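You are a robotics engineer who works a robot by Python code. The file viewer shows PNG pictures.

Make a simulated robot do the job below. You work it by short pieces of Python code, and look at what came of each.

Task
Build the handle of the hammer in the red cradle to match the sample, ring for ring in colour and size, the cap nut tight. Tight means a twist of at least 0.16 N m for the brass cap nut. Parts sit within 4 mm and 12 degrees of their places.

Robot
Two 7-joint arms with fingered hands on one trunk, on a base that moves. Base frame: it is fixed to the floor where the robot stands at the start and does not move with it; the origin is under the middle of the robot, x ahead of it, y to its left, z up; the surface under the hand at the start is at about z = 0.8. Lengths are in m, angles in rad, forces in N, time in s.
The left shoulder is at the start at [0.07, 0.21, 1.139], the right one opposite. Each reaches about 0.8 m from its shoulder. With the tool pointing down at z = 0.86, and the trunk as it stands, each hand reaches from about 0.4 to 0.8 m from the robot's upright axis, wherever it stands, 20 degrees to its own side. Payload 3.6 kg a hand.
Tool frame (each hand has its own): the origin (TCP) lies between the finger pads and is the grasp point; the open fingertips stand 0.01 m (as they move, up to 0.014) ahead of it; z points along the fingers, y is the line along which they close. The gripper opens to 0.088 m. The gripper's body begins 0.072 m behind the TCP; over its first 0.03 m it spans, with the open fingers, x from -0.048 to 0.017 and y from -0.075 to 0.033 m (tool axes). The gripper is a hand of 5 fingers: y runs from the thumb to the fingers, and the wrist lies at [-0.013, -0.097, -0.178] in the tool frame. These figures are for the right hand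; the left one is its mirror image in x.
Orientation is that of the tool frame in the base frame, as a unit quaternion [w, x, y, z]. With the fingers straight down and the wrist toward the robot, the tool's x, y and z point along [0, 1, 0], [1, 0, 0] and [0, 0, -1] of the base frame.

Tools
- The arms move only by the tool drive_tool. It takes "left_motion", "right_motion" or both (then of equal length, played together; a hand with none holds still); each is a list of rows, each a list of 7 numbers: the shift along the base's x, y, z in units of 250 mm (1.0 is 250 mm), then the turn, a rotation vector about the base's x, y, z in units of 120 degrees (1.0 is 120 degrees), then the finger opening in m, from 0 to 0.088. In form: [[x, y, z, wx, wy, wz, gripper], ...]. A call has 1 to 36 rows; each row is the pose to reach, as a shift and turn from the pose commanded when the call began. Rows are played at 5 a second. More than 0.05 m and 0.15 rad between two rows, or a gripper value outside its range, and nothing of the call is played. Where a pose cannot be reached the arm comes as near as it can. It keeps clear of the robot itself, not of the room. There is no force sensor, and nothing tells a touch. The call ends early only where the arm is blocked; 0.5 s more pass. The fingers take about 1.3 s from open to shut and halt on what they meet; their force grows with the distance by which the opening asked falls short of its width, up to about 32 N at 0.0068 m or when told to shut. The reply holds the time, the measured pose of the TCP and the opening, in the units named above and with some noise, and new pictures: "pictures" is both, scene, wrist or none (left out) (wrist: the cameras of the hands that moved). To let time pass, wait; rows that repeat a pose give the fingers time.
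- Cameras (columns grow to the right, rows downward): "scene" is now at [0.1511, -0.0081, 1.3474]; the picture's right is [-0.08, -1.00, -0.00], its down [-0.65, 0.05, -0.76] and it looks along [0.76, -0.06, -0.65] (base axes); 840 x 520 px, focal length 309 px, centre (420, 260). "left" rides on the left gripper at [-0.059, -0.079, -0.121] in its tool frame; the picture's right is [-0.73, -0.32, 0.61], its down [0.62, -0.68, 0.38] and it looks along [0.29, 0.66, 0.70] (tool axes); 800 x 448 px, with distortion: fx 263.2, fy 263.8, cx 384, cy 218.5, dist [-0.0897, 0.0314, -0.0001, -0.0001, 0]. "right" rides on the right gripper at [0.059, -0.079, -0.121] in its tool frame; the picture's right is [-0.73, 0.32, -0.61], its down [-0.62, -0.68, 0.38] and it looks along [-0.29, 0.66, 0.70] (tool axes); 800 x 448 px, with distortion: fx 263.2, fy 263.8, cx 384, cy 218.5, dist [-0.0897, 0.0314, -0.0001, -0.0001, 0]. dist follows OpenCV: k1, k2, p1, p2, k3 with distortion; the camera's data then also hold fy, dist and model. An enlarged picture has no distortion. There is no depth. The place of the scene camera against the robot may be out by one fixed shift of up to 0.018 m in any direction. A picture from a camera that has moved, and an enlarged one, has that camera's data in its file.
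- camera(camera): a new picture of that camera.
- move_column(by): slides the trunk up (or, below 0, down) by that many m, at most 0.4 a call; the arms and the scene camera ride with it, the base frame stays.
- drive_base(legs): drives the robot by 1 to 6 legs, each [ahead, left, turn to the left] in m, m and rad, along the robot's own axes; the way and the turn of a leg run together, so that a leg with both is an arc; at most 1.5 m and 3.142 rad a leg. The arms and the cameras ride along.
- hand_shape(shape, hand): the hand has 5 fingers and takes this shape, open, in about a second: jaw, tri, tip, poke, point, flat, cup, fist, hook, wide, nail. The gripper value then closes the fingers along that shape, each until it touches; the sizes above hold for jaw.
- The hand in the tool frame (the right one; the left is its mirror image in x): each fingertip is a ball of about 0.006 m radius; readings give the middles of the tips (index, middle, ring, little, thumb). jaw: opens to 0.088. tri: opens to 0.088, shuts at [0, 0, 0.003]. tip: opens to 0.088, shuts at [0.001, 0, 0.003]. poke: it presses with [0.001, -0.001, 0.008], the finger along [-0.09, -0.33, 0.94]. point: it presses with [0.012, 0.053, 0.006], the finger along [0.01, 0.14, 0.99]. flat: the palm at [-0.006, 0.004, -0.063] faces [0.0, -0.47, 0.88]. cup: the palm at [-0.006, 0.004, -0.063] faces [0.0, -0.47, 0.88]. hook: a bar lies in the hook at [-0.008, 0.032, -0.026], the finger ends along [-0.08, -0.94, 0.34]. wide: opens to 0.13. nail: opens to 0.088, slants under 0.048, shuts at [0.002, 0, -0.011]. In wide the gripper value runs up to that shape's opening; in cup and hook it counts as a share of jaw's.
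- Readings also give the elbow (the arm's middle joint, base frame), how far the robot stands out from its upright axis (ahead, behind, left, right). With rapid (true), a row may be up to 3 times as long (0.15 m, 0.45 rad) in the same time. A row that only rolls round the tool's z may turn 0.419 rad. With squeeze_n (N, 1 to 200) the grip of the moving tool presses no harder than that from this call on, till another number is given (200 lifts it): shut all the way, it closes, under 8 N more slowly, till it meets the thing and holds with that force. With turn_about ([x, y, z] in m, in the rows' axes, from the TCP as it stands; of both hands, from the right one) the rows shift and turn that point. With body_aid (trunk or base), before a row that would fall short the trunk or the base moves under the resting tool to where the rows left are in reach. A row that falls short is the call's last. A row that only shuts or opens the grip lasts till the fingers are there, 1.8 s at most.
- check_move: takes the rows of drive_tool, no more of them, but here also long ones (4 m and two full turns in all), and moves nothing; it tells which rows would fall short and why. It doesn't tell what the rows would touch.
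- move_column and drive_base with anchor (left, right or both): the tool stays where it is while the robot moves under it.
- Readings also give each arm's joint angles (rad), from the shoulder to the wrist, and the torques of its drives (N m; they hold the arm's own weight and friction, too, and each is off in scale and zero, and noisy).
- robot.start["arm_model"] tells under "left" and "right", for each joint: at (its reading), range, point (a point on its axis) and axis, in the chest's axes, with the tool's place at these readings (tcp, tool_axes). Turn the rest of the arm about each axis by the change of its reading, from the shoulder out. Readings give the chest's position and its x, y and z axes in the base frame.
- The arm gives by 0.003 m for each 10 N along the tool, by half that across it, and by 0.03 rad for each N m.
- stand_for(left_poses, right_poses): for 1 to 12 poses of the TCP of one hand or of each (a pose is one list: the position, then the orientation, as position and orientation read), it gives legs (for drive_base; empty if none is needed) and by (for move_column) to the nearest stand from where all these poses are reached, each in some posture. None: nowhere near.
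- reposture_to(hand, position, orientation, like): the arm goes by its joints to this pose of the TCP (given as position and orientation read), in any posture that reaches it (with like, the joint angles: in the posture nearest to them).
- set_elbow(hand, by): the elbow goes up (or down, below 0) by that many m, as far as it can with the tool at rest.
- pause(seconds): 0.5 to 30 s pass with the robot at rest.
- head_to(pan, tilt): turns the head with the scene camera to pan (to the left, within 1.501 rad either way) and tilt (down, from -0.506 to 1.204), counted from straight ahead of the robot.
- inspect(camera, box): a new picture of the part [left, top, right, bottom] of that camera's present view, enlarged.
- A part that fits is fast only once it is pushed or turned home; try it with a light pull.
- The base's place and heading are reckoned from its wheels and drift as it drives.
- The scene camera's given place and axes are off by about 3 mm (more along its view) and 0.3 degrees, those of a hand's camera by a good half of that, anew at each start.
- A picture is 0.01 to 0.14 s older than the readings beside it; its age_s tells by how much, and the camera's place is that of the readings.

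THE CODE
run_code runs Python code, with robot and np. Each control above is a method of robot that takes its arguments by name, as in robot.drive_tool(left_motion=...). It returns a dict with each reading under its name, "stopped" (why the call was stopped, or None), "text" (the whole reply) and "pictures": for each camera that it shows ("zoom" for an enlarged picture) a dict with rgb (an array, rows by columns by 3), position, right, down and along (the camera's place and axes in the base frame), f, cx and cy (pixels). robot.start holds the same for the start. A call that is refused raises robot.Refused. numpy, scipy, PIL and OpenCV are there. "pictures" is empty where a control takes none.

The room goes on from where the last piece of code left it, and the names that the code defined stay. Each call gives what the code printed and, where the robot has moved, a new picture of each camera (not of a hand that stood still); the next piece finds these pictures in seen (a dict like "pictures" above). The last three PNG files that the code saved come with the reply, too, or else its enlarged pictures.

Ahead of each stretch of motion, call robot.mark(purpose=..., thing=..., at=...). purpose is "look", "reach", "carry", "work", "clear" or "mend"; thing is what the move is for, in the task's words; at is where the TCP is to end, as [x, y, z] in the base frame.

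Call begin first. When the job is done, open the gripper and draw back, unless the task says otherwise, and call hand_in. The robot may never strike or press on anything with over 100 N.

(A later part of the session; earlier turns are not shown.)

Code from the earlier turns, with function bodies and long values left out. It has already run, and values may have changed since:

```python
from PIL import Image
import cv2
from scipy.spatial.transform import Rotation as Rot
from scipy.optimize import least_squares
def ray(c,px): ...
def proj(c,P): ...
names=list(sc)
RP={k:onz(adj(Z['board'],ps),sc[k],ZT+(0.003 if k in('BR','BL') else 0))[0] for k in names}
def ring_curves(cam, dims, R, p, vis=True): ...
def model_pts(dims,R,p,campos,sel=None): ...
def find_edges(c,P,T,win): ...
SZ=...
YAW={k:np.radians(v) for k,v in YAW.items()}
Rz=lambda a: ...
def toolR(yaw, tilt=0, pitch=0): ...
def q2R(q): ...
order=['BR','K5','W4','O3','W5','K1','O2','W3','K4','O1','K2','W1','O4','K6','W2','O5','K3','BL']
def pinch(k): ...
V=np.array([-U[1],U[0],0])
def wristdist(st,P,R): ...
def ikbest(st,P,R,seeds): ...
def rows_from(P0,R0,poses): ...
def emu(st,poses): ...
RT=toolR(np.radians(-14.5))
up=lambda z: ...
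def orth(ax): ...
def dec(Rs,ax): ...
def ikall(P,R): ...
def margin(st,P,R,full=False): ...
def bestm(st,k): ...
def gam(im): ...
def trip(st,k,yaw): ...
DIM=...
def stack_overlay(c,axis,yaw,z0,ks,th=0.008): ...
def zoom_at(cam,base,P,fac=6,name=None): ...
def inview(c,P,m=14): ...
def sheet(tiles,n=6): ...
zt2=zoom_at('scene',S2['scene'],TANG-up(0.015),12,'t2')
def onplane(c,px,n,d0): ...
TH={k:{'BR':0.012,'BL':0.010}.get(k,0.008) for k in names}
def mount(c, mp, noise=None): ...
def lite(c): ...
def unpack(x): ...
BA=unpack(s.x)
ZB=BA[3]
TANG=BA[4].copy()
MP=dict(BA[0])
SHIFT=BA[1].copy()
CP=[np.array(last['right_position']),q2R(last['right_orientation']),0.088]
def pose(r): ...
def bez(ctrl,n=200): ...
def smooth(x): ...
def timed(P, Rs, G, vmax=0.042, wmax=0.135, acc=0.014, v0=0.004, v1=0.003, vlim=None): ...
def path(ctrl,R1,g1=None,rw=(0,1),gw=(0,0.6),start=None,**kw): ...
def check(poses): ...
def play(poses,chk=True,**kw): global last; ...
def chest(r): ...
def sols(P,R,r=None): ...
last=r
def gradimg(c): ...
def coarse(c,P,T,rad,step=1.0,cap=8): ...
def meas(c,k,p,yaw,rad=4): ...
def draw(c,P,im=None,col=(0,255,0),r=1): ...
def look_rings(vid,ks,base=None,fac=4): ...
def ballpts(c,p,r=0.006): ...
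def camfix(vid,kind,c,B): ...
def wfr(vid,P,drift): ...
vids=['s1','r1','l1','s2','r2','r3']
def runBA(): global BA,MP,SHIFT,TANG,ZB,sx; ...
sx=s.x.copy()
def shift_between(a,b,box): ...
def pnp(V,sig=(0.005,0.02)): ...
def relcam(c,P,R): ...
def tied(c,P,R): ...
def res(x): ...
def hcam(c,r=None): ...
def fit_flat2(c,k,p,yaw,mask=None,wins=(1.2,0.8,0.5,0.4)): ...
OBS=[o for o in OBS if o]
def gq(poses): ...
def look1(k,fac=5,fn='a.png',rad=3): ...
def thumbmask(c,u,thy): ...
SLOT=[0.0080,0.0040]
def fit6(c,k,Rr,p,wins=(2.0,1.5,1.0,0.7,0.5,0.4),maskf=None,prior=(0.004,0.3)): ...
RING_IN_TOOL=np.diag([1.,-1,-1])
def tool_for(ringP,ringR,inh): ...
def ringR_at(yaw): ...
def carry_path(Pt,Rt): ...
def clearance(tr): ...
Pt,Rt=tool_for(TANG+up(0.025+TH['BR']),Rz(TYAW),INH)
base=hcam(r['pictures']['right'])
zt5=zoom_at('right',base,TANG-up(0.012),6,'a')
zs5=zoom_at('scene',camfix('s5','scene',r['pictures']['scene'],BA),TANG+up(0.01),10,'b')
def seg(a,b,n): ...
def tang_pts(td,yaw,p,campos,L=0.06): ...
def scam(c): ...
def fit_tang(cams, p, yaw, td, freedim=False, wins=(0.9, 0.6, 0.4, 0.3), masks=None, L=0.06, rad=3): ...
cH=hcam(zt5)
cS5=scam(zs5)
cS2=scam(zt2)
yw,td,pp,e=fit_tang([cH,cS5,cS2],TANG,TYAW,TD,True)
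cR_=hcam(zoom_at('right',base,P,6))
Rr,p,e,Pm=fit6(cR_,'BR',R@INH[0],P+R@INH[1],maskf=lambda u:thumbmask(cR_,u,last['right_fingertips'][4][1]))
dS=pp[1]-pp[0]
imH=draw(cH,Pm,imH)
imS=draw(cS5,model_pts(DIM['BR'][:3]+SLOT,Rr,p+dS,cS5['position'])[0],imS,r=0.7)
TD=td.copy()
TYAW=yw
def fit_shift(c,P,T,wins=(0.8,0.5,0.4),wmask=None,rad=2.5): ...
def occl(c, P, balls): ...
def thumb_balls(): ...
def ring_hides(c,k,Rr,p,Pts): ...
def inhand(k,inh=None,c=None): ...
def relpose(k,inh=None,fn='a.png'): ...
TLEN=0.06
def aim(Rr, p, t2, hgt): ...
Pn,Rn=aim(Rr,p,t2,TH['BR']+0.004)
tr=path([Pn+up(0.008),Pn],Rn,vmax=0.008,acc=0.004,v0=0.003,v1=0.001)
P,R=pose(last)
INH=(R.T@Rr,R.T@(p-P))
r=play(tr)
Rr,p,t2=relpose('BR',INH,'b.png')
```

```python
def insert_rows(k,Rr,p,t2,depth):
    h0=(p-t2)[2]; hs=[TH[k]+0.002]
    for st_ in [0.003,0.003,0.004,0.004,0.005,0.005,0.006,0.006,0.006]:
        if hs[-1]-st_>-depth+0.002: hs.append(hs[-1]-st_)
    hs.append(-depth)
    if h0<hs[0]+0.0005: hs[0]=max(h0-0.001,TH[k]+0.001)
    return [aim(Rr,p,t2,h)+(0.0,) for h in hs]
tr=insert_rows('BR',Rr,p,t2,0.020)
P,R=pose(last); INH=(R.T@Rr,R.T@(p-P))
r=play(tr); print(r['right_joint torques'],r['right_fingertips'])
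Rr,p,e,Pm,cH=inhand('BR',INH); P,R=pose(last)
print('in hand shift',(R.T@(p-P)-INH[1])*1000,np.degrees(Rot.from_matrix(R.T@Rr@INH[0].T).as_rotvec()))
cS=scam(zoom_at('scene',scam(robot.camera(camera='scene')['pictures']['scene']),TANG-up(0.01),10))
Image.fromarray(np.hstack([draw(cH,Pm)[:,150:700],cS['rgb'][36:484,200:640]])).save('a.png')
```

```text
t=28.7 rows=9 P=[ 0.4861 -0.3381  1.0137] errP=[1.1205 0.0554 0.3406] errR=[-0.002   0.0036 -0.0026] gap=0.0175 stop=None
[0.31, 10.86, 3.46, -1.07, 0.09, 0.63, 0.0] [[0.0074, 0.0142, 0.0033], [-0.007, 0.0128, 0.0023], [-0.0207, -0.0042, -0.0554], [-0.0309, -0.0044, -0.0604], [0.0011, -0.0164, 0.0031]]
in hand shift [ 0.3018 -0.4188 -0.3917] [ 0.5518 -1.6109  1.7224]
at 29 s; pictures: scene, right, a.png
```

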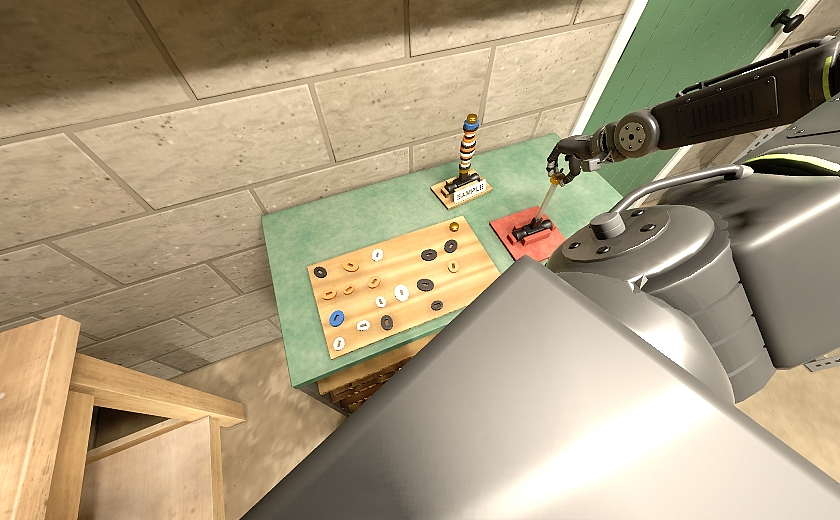

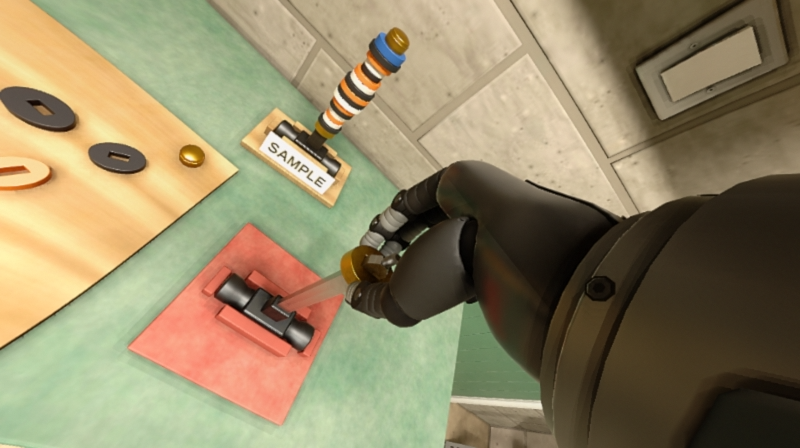

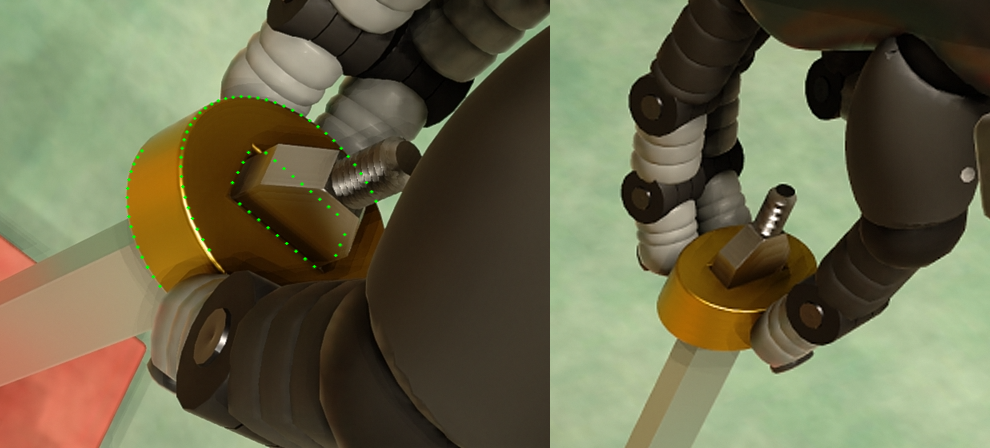

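```python
robot.mark(purpose='clear',thing='brass ferrule ring',at=[float(x) for x in CP[0]+up(0.04)])
r=play([(CP[0],CP[1],0.042)],pictures='both'); print(r['right_fingertips'])
zoom_at('scene',scam(r['pictures']['scene']),TANG-up(0.085),5,'a')
def opening(k): return round(2*DIM[SZ[k]][1]+0.0155,4)
def fclear(k,left,yaw=None,g=None):
    yaw=pinch(k) if yaw is None else yaw; g=g or opening(k); R=toolR(yaw); out=[]
    for nm,t,rad in (('i',[0.007,g/2+0.006,0],0.0075),('m',[-0.007,g/2+0.006,0],0.0075),('t',[0,-g/2-0.0075,0],0.009)):
        q=RP[k]+R@t
        for j in left:
            if j==k: continue
            E=ring_curves(None,DIM[SZ[j]],0,0)[0]@Rz(YAW[j]).T+RP[j]
            out.append((round(float(np.linalg.norm((E-q)[:,:2],axis=1).min()-rad)*1000,1),nm,j))
    return min(out) if out else None
for i,k in enumerate(order):
    if i: print(k,round(np.degrees(pinch(k))),opening(k),fclear(k,order[i:]))
```

```text
t=30.6 rows=1 P=[ 0.484  -0.3379  1.0128] errP=[-0.9795  0.2554 -0.5594] errR=[-0.002   0.0036 -0.0026] gap=0.0417 stop=None
[[0.0061, 0.0278, 0.0042], [-0.0076, 0.0273, 0.0043], [-0.0204, -0.0062, -0.0469], [-0.0303, -0.0067, -0.0522], [0.0003, -0.0278, 0.0023]]
K5 70 0.0423 (3.5, 'm', 'W5')
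W4 45 0.0372 (23.0, 'm', 'BL')
O3 11 0.0372 (8.3, 'i', 'O2')
W5 -18 0.0372 (24.1, 'i', 'BL')
K1 109 0.0423 (28.0, 't', 'O1')
O2 -16 0.0423 (13.3, 't', 'BL')
W3 68 0.047 (2.5, 't', 'K4')
K4 -46 0.047 (18.0, 't', 'K6')
O1 117 0.047 (29.0, 't', 'W1')
K2 -25 0.047 (31.1, 't', 'O5')
W1 39 0.0423 (50.9, 't', 'O4')
O4 19 0.0423 (16.3, 't', 'W2')
K6 -19 0.0372 (68.5, 'm', 'O5')
W2 80 0.0372 (55.3, 'm', 'BL')
O5 57 0.0423 (34.7, 'm', 'K3')
K3 19 0.047 (295.3, 'i', 'BL')
BL 33 0.0451 None
at 31 s; pictures: scene, right, a.png
```

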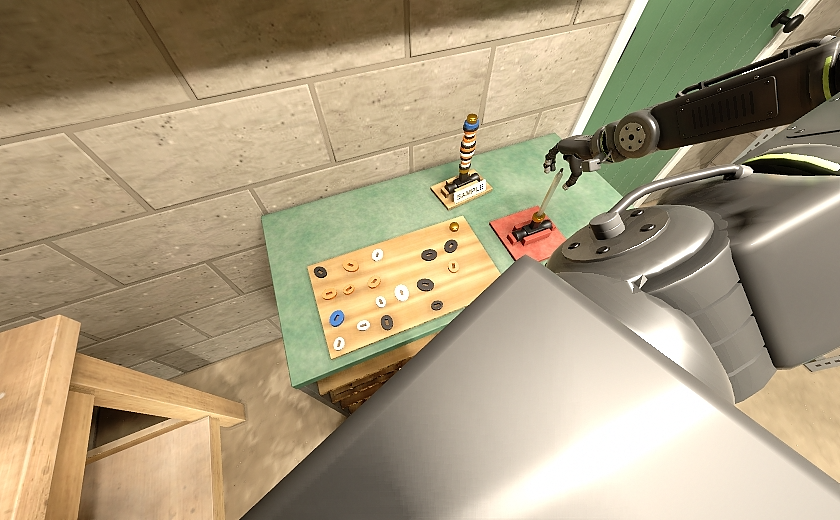

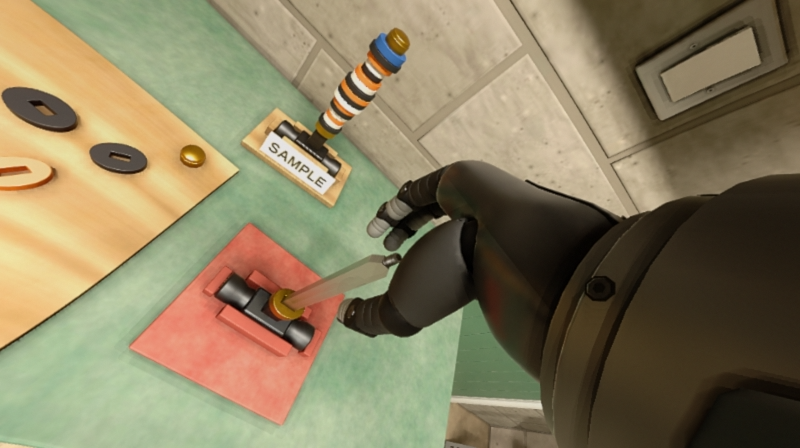

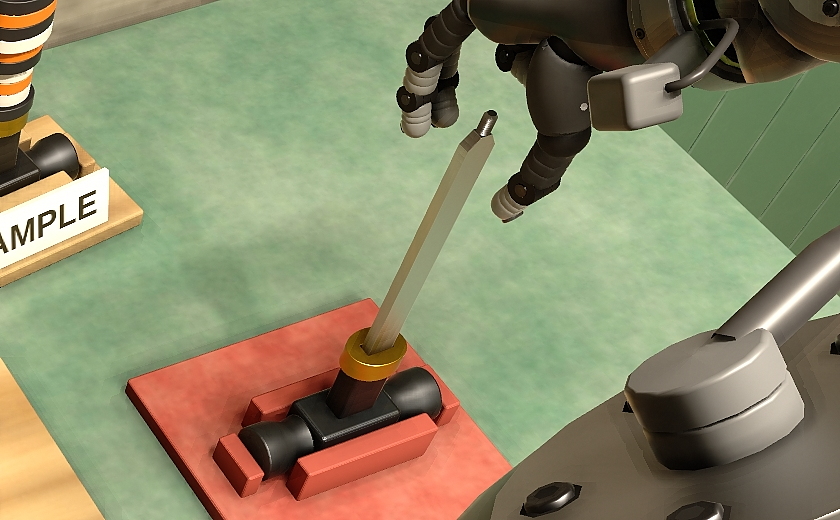

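```python
cS=scam(zoom_at('scene',scam(robot.camera(camera='scene')['pictures']['scene']),TANG-up(0.03),10))
Pt_,Tt=tang_pts(TD,TYAW,TANG,cS['position'],0.06); print('tang in scene view',fit_shift(cS,Pt_,Tt)[0]*1000)
base=hcam(robot.camera(camera='right')['pictures']['right']); cH=hcam(zoom_at('right',base,TANG-up(0.015),5))
Pt_,Tt=tang_pts(TD,TYAW,TANG,cH['position'],0.06); d,e=fit_shift(cH,Pt_,Tt); print('tang in hand view',d*1000,e)
Image.fromarray(draw(cH,Pt_+d)).save('a.png')
order=['BR','K1','W5','O3','W4','K5','O2','W3','K4','O1','K2','W1','O4','K6','W2','O5','K3','BL']
print([SZ[k] for k in order],[(k,fclear(k,order[i:])) for i,k in enumerate(order[:7]) if i])
SAMPLE=np.array([0.722,-0.306,1.043])
def hand_spheres(g,held=None):
    h=g/2+0.006; S_=[]
    for x in (0.007,-0.007):
        S_+=[([x,h,0.003],0.007),([x,h+0.006,-0.012],0.008),([x,h+0.012,-0.03],0.009),([x,0.042,-0.055],0.012)]
    S_+=[([0,-h,0.003],0.008),([0,-h-0.01,-0.012],0.010),([0,-h-0.018,-0.03],0.013),([0,-0.035,-0.055],0.018)]
    S_+=[([-0.021,-0.006,-0.047],0.008),([-0.03,-0.007,-0.052],0.008),([-0.025,0.015,-0.042],0.011),([-0.037,0.01,-0.05],0.011),([-0.012,0,-0.095],0.035),([-0.013,-0.05,-0.125],0.042),([-0.013,-0.097,-0.178],0.055),([0.059,-0.079,-0.121],0.025)]
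    if held: a,b,hh=DIM[SZ[held]][:3]; S_+=[([x,0,0.004],max(b,0.012)) for x in (-(a-b),a-b)]
    return np.array([s_[0] for s_ in S_]),np.array([s_[1] for s_ in S_])
def clear_path(tr,held=None,skip=(0,0)):
    best=dict(tang=1,sample=1); seq=[tuple(CP)]+list(tr); seq=seq[skip[0]:len(seq)-skip[1]]
    for (P0,R0,g0),(P1,R1,g1) in zip(seq[:-1],seq[1:]):
        for w in (0.25,0.5,0.75,1):
            C,rad=hand_spheres(max(g1,0.022),held); Q=(C@R0.T+P0)*(1-w)+(C@R1.T+P1)*w
            for nm,top,r0 in (('tang',TANG,0.004),('sample',SAMPLE,0.021)):
                dz=np.maximum(Q[:,2]-top[2],0); rr_=np.where(Q[:,2]<top[2]-0.04,0.021,r0)
                d=np.hypot(np.maximum(np.linalg.norm((Q-top)[:,:2],axis=1)-rr_,0),dz)-rad; best[nm]=min(best[nm],round(float(d.min()),4))
    return best
def reach_path(Ph,Rh,g,bow=0.54,zmid=0.05,rw=(0.12,0.85),ymid=0.5):
    P0=CP[0]; d=Ph-P0
    c1=P0+up(0.055)+V*0.01; c2=P0+V*0.11+up(0.075); c3=P0+d*ymid; c3[2]=P0[2]+zmid-0.05; c3[0]=max(c3[0],bow); c4=Ph+up(0.075); c5=Ph+up(0.03)
    return gq(path([c1,c2,c3,c4,c5,Ph],Rh,g,rw=rw,gw=(0.05,0.3)))
k='K1'; Ph=np.r_[RP[k][:2],ZB+0.027]
tr=reach_path(Ph,toolR(pinch(k)),opening(k)); print(len(tr),clear_path(tr),check(tr))
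print(check(tr+[(Ph-up(0.017),tr[-1][1],tr[-1][2])]))
print(np.round([p for p,_,_ in tr],3))
```

```text
tang in scene view [ 0.1897  0.2832 -0.0123]
tang in hand view [-0.2487  0.0838 -0.2809] 0.06881486274105719
['BR', 'M', 'S', 'S', 'S', 'M', 'M', 'L', 'L', 'L', 'L', 'M', 'M', 'S', 'S', 'M', 'L', 'BL'] [('K1', (28.0, 't', 'O1')), ('W5', (24.1, 'i', 'BL')), ('O3', (8.3, 'i', 'O2')), ('W4', (23.0, 'm', 'BL')), ('K5', (32.1, 'm', 'W2')), ('O2', (13.3, 't', 'BL'))]
21 {'tang': 0.0142, 'sample': 0.1468} (True, 'every row is in reach')
(True, 'every row is in reach')
[[ 0.486 -0.335  1.024]
 [ 0.491 -0.318  1.041]
 [ 0.504 -0.284  1.051]
 [ 0.519 -0.248  1.051]
 [ 0.532 -0.218  1.047]
 [ 0.545 -0.19   1.04 ]
 [ 0.557 -0.163  1.033]
 [ 0.57  -0.137  1.025]
 [ 0.582 -0.111  1.015]
 [ 0.594 -0.085  1.006]
 [ 0.607 -0.059  0.995]
 [ 0.619 -0.033  0.984]
 [ 0.632 -0.007  0.972]
 [ 0.645  0.02   0.959]
 [ 0.657  0.046  0.945]
 [ 0.67   0.073  0.93 ]
 [ 0.684  0.102  0.913]
 [ 0.698  0.132  0.891]
 [ 0.71   0.158  0.866]
 [ 0.715  0.168  0.845]
 [ 0.715  0.168  0.835]]
at 31 s; pictures: scene, a.png
```

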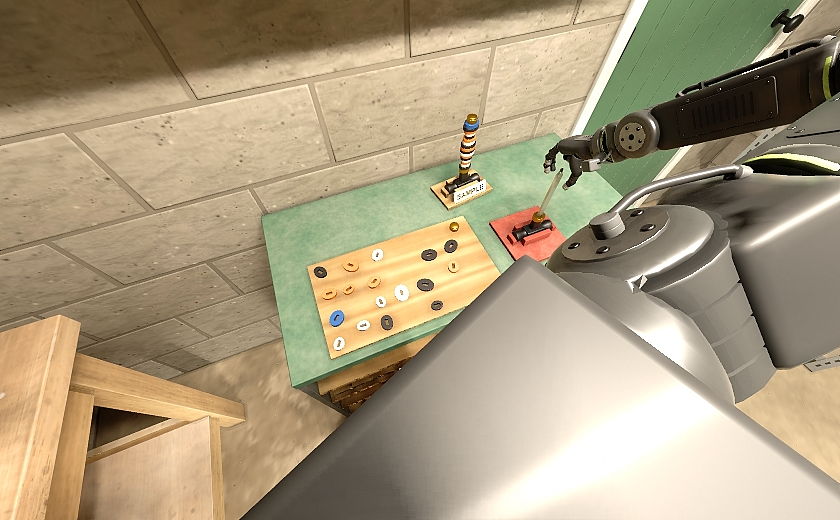

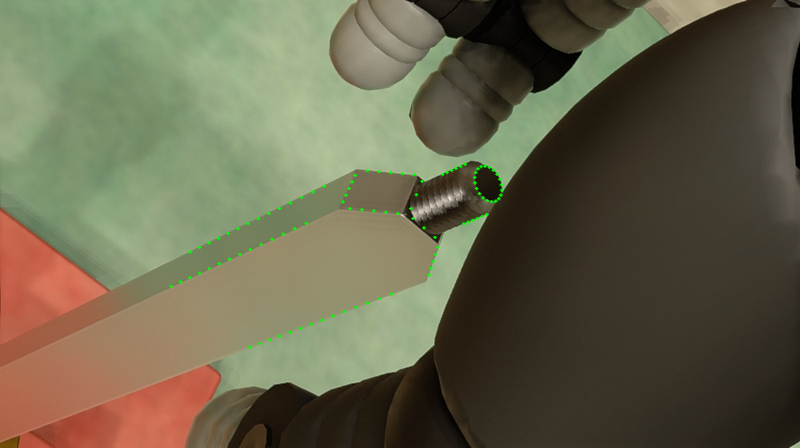

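```python
robot.mark(purpose='reach',thing='ring 2, medium black',at=[float(x) for x in RP[k]])
r=play(tr,pictures='both'); print(r['right_joint angles'],r['right_joint torques'],r['chest position'],r['right_fingertips'])
p2,y,c=look1('K1')
def add_view(vid,ks):
    base=robot.camera(camera='right')['pictures']['right']; bh=hcam(base); n=0
    for k in ks:
        if not inview(bh,RP[k],30): continue
        u0=proj(bh,RP[k])[0]
        if u0[0]>385 and u0[1]>140: continue
        c=zoom_at('right',bh,RP[k],4); u,y,e,p2=meas(hcam(c),k,RP[k],YAW[k]); print(' ',k,np.round((p2-RP[k])[:2]*1000,2),round(np.degrees(y-YAW[k]),1),round(e,3))
        if e<0.1: OBS.append((vid,'right',tied(lite(c),*pose(last)),k,u,y)); n+=1
    if n: vids.append(vid)
add_view('r5',order[1:])
```

```text
t=36.2 rows=21 P=[0.7166 0.1671 0.8339] errP=[ 1.6292 -1.0489 -0.9832] errR=[-0.     -0.     -0.0026] gap=0.0416 stop=None
[0.942, 0.265, -1.058, 0.525, 1.669, -1.286, -1.81] [17.33, 1.63, 2.01, 3.5, 0.56, -0.04, -0.02] [0.1488, 0.2486, 1.2985] [[0.0061, 0.0278, 0.0042], [-0.0076, 0.0273, 0.0043], [-0.0204, -0.0062, -0.0469], [-0.03, -0.007, -0.0522], [0.0003, -0.0278, 0.0023]]
K1 seen-map (mm) [ 2.36 -0.97] dyaw -0.4 score 7.4 in tool [-0.7 -0.2 18. ]
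  K1 [ 2.4  -0.98] -0.7 0.077
  W5 [ 1.35 -1.19] 1.4 0.055
  O3 [ 1.68 -1.23] -0.1 0.041
  W4 [ 1.29 -0.78] -0.5 0.097
  O2 [ 1.86 -0.92] -0.4 0.057
  O1 [ 2.22 -1.51] -0.6 0.057
  O4 [ 1.57 -1.54] -0.2 0.037
  BL [ 1.52 -0.82] 0.0 0.056
at 36 s; pictures: scene, right, a.png
```

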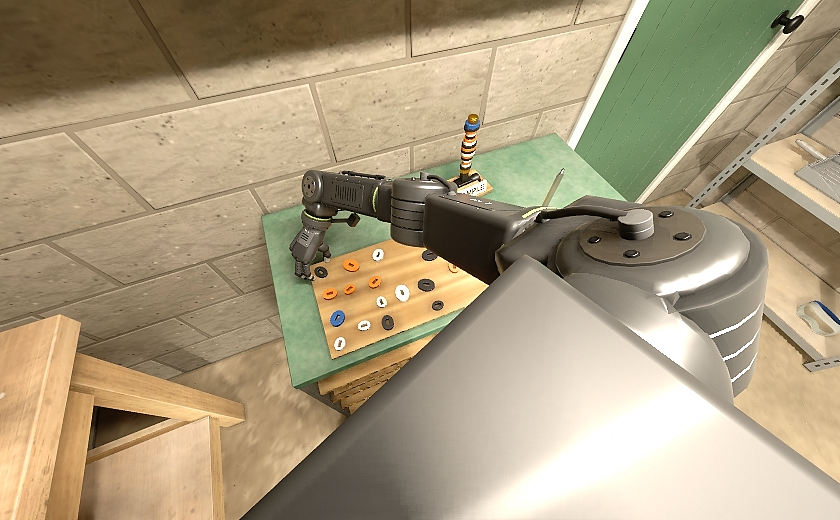

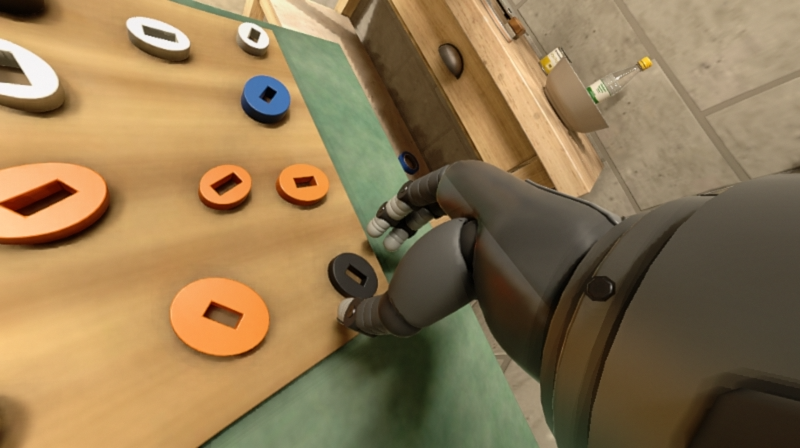

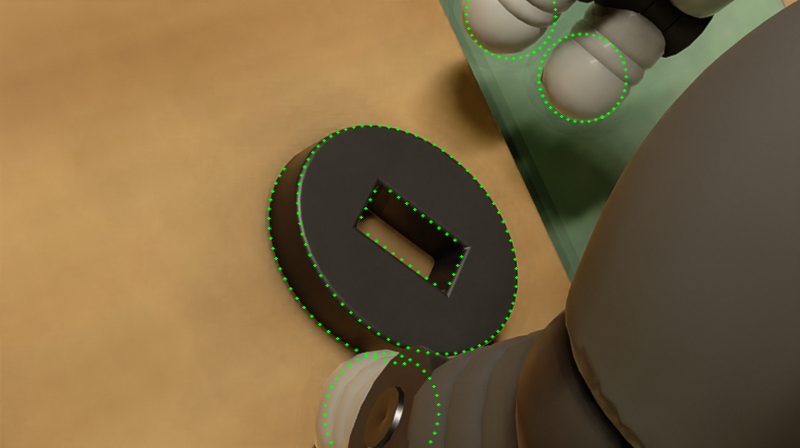

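```python
keepBR=RP['BR'].copy()
def runBA2():
    global BA,sx,ZB,MP,SHIFT
    x0=np.r_[sx,np.zeros(64+6*len(vids)-len(sx))]
    s=least_squares(lambda x:np.r_[res(x),(x[28:64]-x0[28:64])/0.05],x0,x_scale=1e-3,loss='soft_l1',f_scale=2); sx=s.x
    sd=np.sqrt(np.diag(np.linalg.inv(s.jac.T@s.jac))); print('cost',s.cost,len(s.fun))
    BA=unpack(s.x); D=unpack(sd)
    print('right mount',BA[0]['right'],D[0]['right']); print('scene',BA[0]['scene'],BA[1],'drift',BA[2]); print('ZB',BA[3],D[3],'T',BA[4],D[4]); print(BA[6]*1000)
    return BA
B_=runBA2()
```

```text
cost 24.92735971317113 282
right mount [ 0.0022 -0.0003  0.0008 -0.0005 -0.0014 -0.0013] [0.0008 0.0006 0.0009 0.0014 0.0013 0.0016]
scene [-0.0002  0.0001  0.0008  0.002   0.0019  0.002 ] [-0.004  -0.0002 -0.0078] drift [-0.0021 -0.0025 -0.0031]
ZB 0.8083982771223038 0.0012790245530392634 T [ 0.4857 -0.3386  1.0353] [0.001  0.0006 0.0013]
[[-0.0992  0.0015  0.1755  0.081  -0.3686 -0.2664]
 [-0.0087 -0.0338  0.136  -2.0532  1.4451  0.2769]
 [ 0.1756  0.2582 -0.1022 -0.8649 -0.946   0.1007]
 [ 0.068   0.0044 -0.2331 -0.2008 -0.0018 -0.3668]
 [ 0.0227 -0.1393 -0.0754  0.2389 -0.1323  1.2013]
 [ 0.104   0.06    0.0607  0.9041 -0.9342 -1.0058]
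 [-0.0969  0.0305  0.353   0.0227 -0.1745 -0.4314]
 [-0.0426  0.0428 -0.5236 -0.3704  0.3813  0.2619]]
at 36 s; pictures: none, as the robot has not moved
```

```python
def adopt():
    global ZB,MP,SHIFT,TANG
    ZB=BA[3]; MP=dict(BA[0]); SHIFT=BA[1].copy(); TANG=BA[4].copy()
    for i,k in enumerate(names):
        if k!='BR': RP[k]=np.r_[BA[5][i],ZB+TH[k]]; YAW[k]=float(np.median([o[5] for o in OBS if o[3]==k]))
adopt()
p2,y,c=look1('K1',fn=None)
ZG=0.8197
def pinch_near(y,ref):
    y=y+np.pi/2
    return y-np.pi*np.round((y-ref)/np.pi)
def tyaw(R): return np.arctan2(R[1,1],R[0,1])
def down_rows(k,p2,y,zg=None):
    P,R=pose(last); Rn=toolR(pinch_near(y,tyaw(CP[1])))
    Pg=np.r_[p2[:2],zg or ZG]+Rn@np.array([0,0.0004,0]); Pn=CP[0]+(Pg-P)
    return path([np.r_[Pn[:2],(CP[0][2]+Pn[2])/2],Pn],Rn,vmax=0.006,acc=0.003,v0=0.004,v1=0.001)
r=play(down_rows('K1',p2,y),pictures='wrist'); print(r['right_joint torques'],r['right_fingertips'])
p2,y,c=look1('K1')
```

```text
K1 seen-map (mm) [0.29 0.44] dyaw -0.4 score 7.5 in tool [-0.6  1.1 17.5]
t=37.4 rows=4 P=[0.7156 0.1692 0.8202] errP=[ 0.5637 -0.547  -0.4832] errR=[ 0.0017  0.0023 -0.    ] gap=0.0416 stop=None
[18.63, 0.48, 1.19, 2.85, 0.46, -0.1, -0.06] [[0.0061, 0.0278, 0.0042], [-0.0076, 0.0273, 0.0043], [-0.0204, -0.0062, -0.0469], [-0.03, -0.007, -0.0522], [0.0003, -0.0278, 0.0023]]
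K1 seen-map (mm) [-1.85  0.05] dyaw -1.0 score 7.8 in tool [ 1.3 -0.9  3.8]
at 37 s; pictures: scene, right, a.png
```

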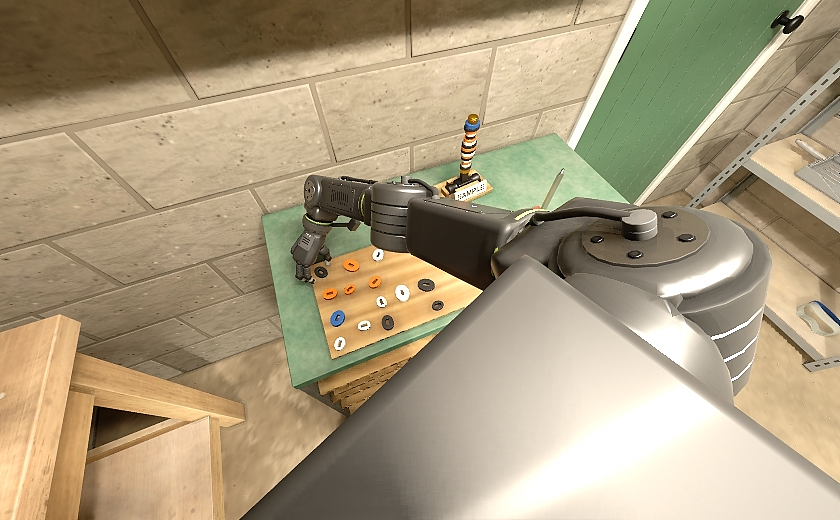

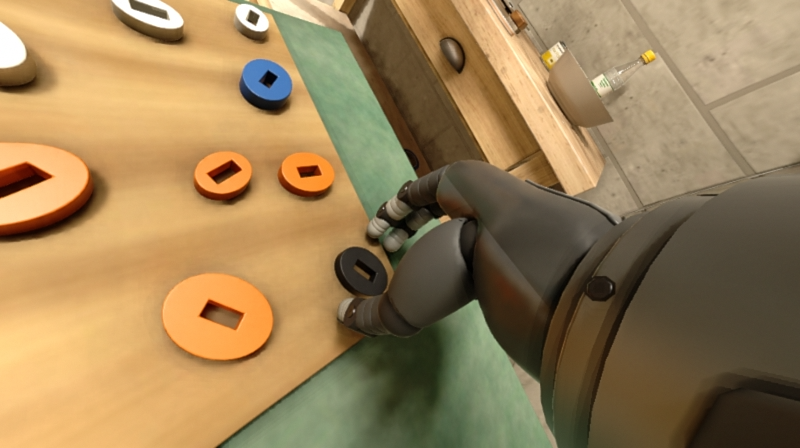

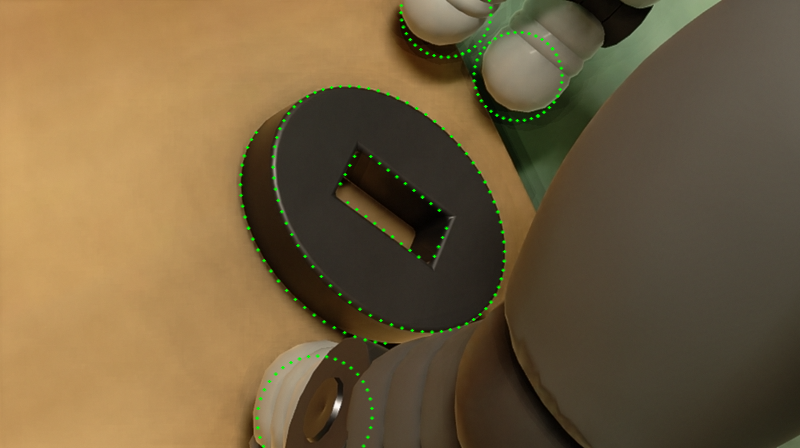

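```python
add_view('r6',['K1','W5','O3','O2','O1','BL'])
P,R=pose(last); tips=np.array(last['right_fingertips'])@R.T+P
cS=scam(zoom_at('scene',scam(robot.camera(camera='scene')['pictures']['scene']),RP['K1']+up(0.005),12))
Pm,T,sel,kind=model_pts(DIM['M'],Rz(YAW['K1']),RP['K1'],cS['position']); d,e=fit_shift(cS,Pm,T); print(d*1000,e)
im=draw(cS,np.vstack([Pm+d]+[ballpts(cS,tips[j]+d) for j in (0,1,4)]),r=0.6)
Image.fromarray(np.hstack([im[110:410,250:590],cS['rgb'][110:410,250:590]])).resize((1700,750),Image.LANCZOS).save('a.png')
```

```text
K1 [-1.87  0.06] -0.9 0.063
  O3 [-2.15 -0.03] -0.0 0.054
  O2 [-2.1   0.08] -0.3 0.071
  O1 [-1.82 -0.12] -0.6 0.035
  BL [-2.25  0.09] 0.2 0.043
[ 0.1919  0.4746 -0.0862] 0.09490600743766117
at 37 s; pictures: a.png
```

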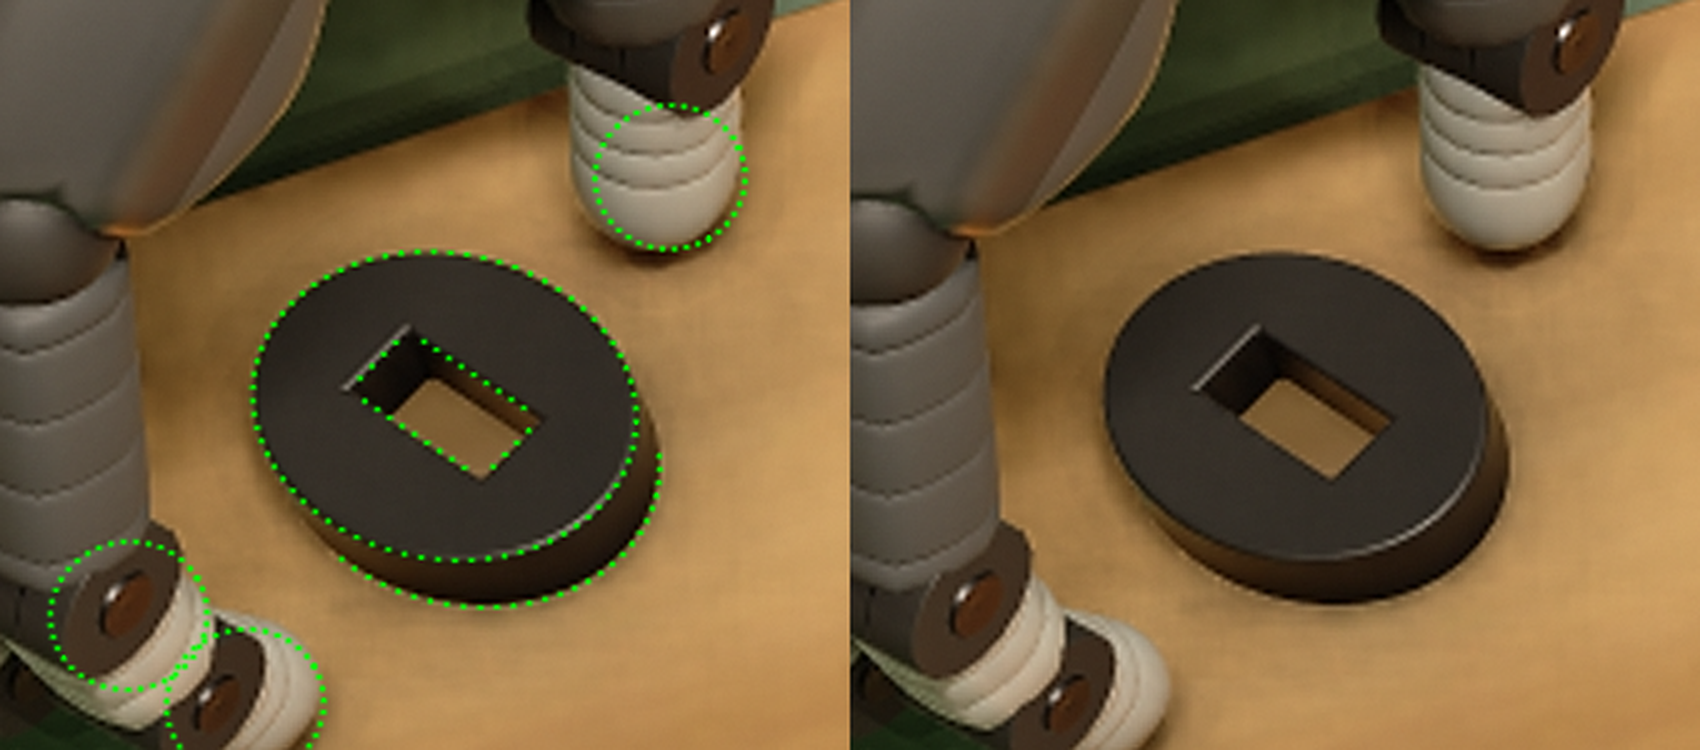

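```python
P,R=pose(last); off=R.T@(p2-P)
Pc=CP[0]+R@np.array([off[0],off[1]+0.0004,0])*0.8+up(-0.0013)
r=play([(Pc,CP[1],CP[2]),(Pc,CP[1],0.0)],pictures='wrist'); print(r['right_joint torques'],r['right_fingertips'])
Rr,p,e,Pm,cH=inhand('K1'); P,R=pose(last)
print('in tool',R.T@(p-P)*1000,'rot',np.degrees(Rot.from_matrix(R.T@Rr@RING_IN_TOOL).as_rotvec()),e)
Image.fromarray(draw(cH,Pm)).save('a.png')
cS=scam(zoom_at('scene',scam(robot.camera(camera='scene')['pictures']['scene']),RP['K1']+up(0.005),12,'b'))
```

```text
t=38.9 rows=2 P=[0.7157 0.1672 0.8191] errP=[ 1.5144 -1.8308 -0.284 ] errR=[-0.0006  0.0039 -0.    ] gap=0.0186 stop=None
[17.79, 0.92, 1.34, 3.38, 0.52, -0.04, -0.01] [[0.0084, 0.0148, 0.0046], [-0.0079, 0.0165, 0.0042], [-0.021, -0.0062, -0.0493], [-0.0308, -0.0075, -0.053], [-0.001, -0.0178, 0.0035]]
in tool [-0.6789  1.4345  3.4934] rot [ 1.6799 -2.1334  0.9221] 0.11092859906327228
at 39 s; pictures: scene, right, a.png, b.png
```

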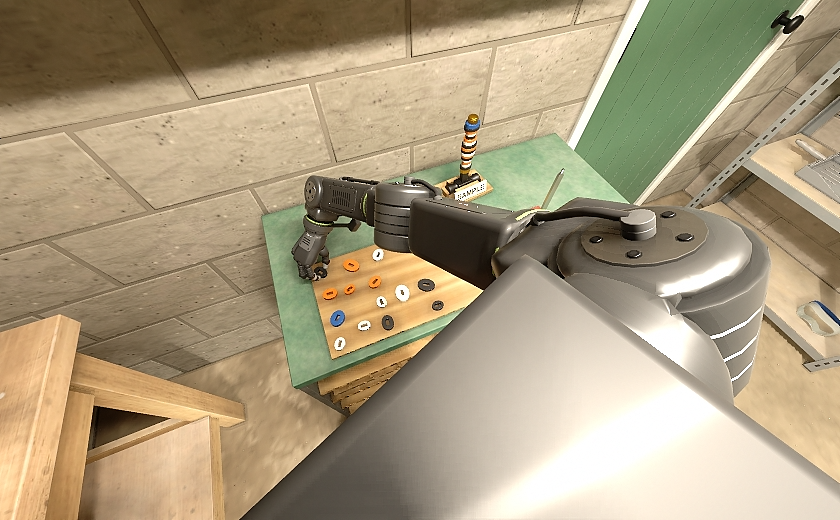

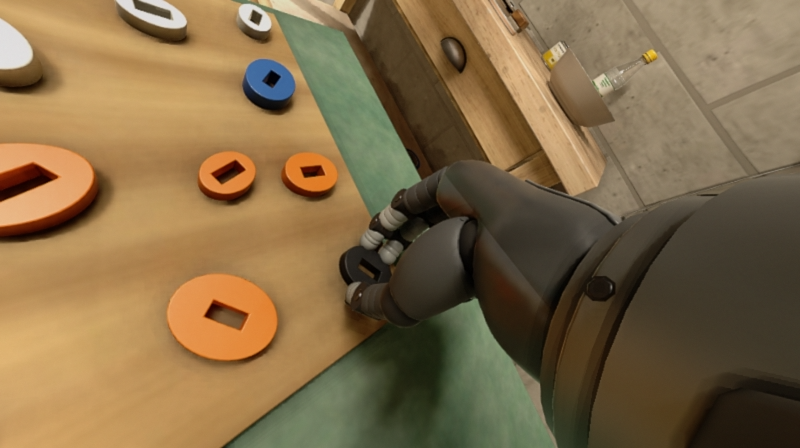

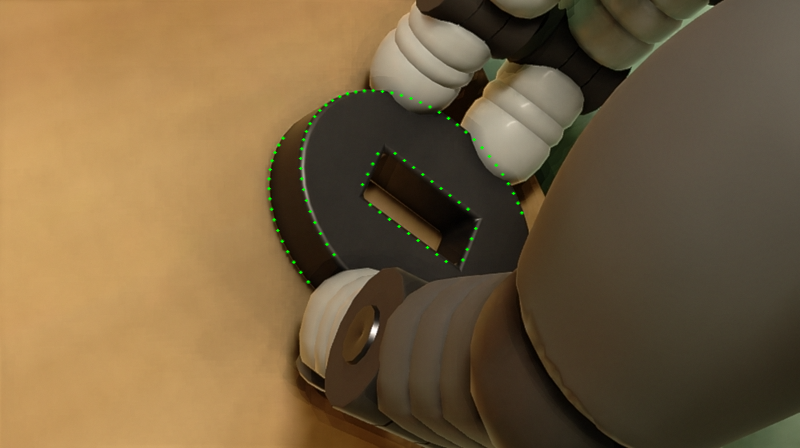

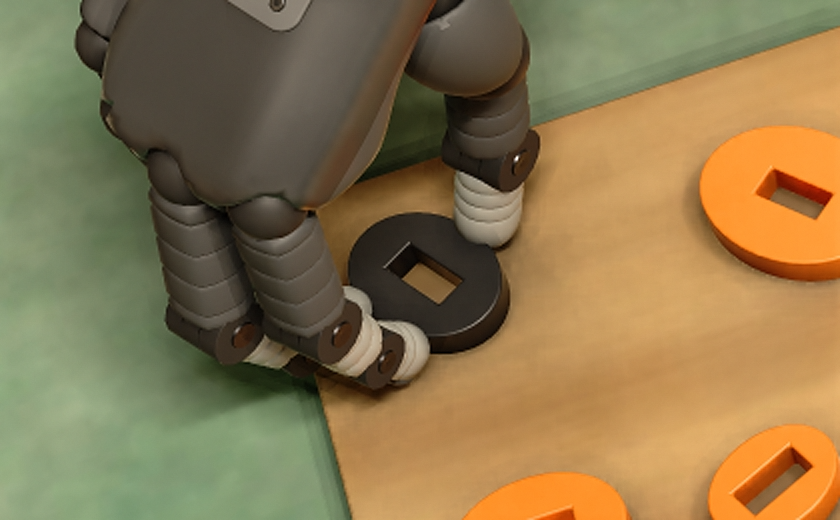

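```python
robot.mark(purpose='carry',thing='ring 2, medium black',at=[float(x) for x in TANG])
P0=CP[0].copy()
r=play([(P0+up(z),CP[1],0.0) for z in (0.002,0.007,0.015,0.024,0.03)],pictures='wrist'); print(r['right_joint torques'],r['right_fingertips'])
def inh_report(k,inh=None,fn='a.png'):
    Rr,p,e,Pm,cH=inhand(k,inh); P,R=pose(last)
    print(k,'in tool',np.round(R.T@(p-P)*1000,2),'rot',np.round(np.degrees(Rot.from_matrix(R.T@Rr@RING_IN_TOOL).as_rotvec()),1),'fit',round(e,3),'gap',last['right_finger_gap'])
    if fn: Image.fromarray(draw(cH,Pm)).save(fn)
    return (R.T@Rr,R.T@(p-P))
INH=inh_report('K1')
```

```text
t=40.4 rows=5 P=[0.7131 0.1691 0.8506] errP=[-1.0856  0.0692  1.216 ] errR=[-0.0003  0.002  -0.    ] gap=0.0184 stop=None
[18.38, 1.86, 2.61, 3.2, 0.63, -0.04, -0.02] [[0.0078, 0.015, 0.0025], [-0.0064, 0.0152, 0.0038], [-0.0211, -0.0049, -0.0539], [-0.0312, -0.0056, -0.059], [-0.001, -0.0178, 0.0035]]
K1 in tool [-0.72  1.26  3.8 ] rot [ 1.2 -1.4  2.1] fit 0.1 gap 0.0184
at 40 s; pictures: scene, right, a.png
```

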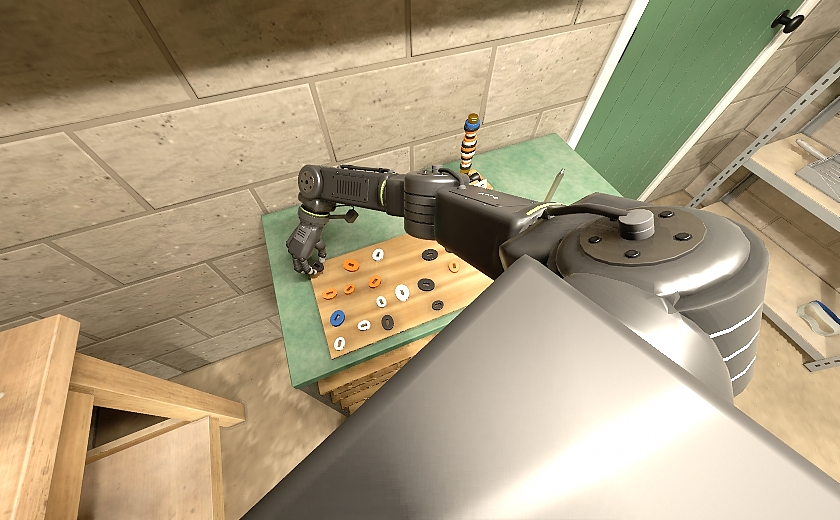

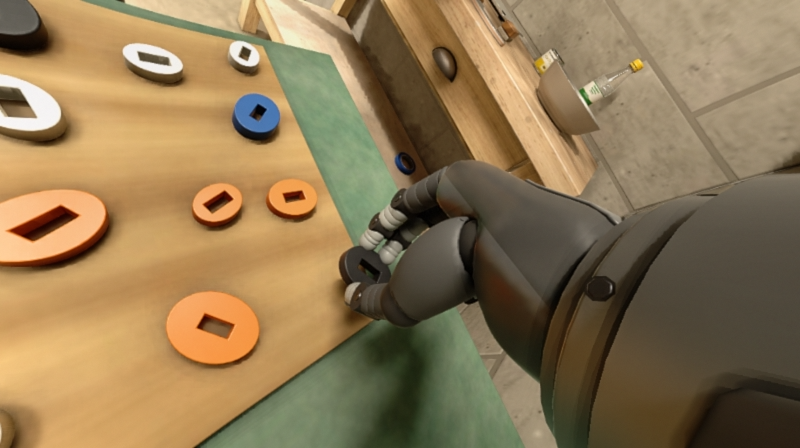

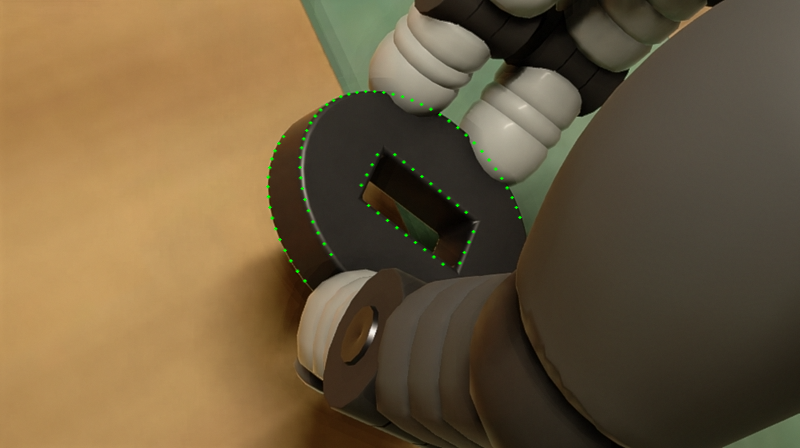

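```python
def carry_path(Pt,Rt,bow=0.54,rw=(0.03,0.85),frac=0.45,lift=0.12,zc=0.03):
    P0=CP[0]; d=Pt-P0; d[2]=0; L=np.linalg.norm(d)
    c1=P0+up(lift); c2=P0+d*frac; c2[2]=Pt[2]+zc; c2[0]=max(c2[0],bow); c3=Pt+up(0.04)-d/L*0.06; c4=Pt+up(0.018)
    return path([c1,c2,c3,c4,Pt],Rt,rw=rw)
def carry(k,inh,hover=0.006,**kw):
    Pt,Rt=tool_for(TANG+up(hover+TH[k]),Rz(TYAW),inh)
    tr=carry_path(Pt,Rt,**kw); cl=clear_path(tr,k,skip=(0,2)); print('clear',cl,clearance(tr))
    assert cl['tang']>0.004 and cl['sample']>0.03
    r=play(tr); print(r['right_joint angles']); return r
r=carry('K1',INH)
Rr,p,t2=relpose('K1',INH,'a.png')
```

```text
clear {'tang': 0.0217, 'sample': 0.1545} [(0.092, 0.038), (0.061, 0.037), (0.027, 0.033), (0.006, 0.026), (0.001, 0.018)]
t=45.9 rows=21 P=[ 0.4838 -0.3375  1.0541] errP=[-0.7477  0.2499  1.003 ] errR=[-0.0025  0.0055 -0.0045] gap=0.0184 stop=None
[0.808, 2.162, -1.499, 1.836, 2.131, -0.271, -0.307]
K1: ring-stud (along,across,up) [ 1.11  2.63 18.07] hand-only [-0.18  0.6  14.94] rot [ 2.3  1.1 -3.2] depth fix [-3.54  0.41] res [-0.46 -0.57] fit 0.07 0.05 0.01 0.19 tang-map [ 0.18  0.3  -0.59]
at 46 s; pictures: scene, right, a.png
```

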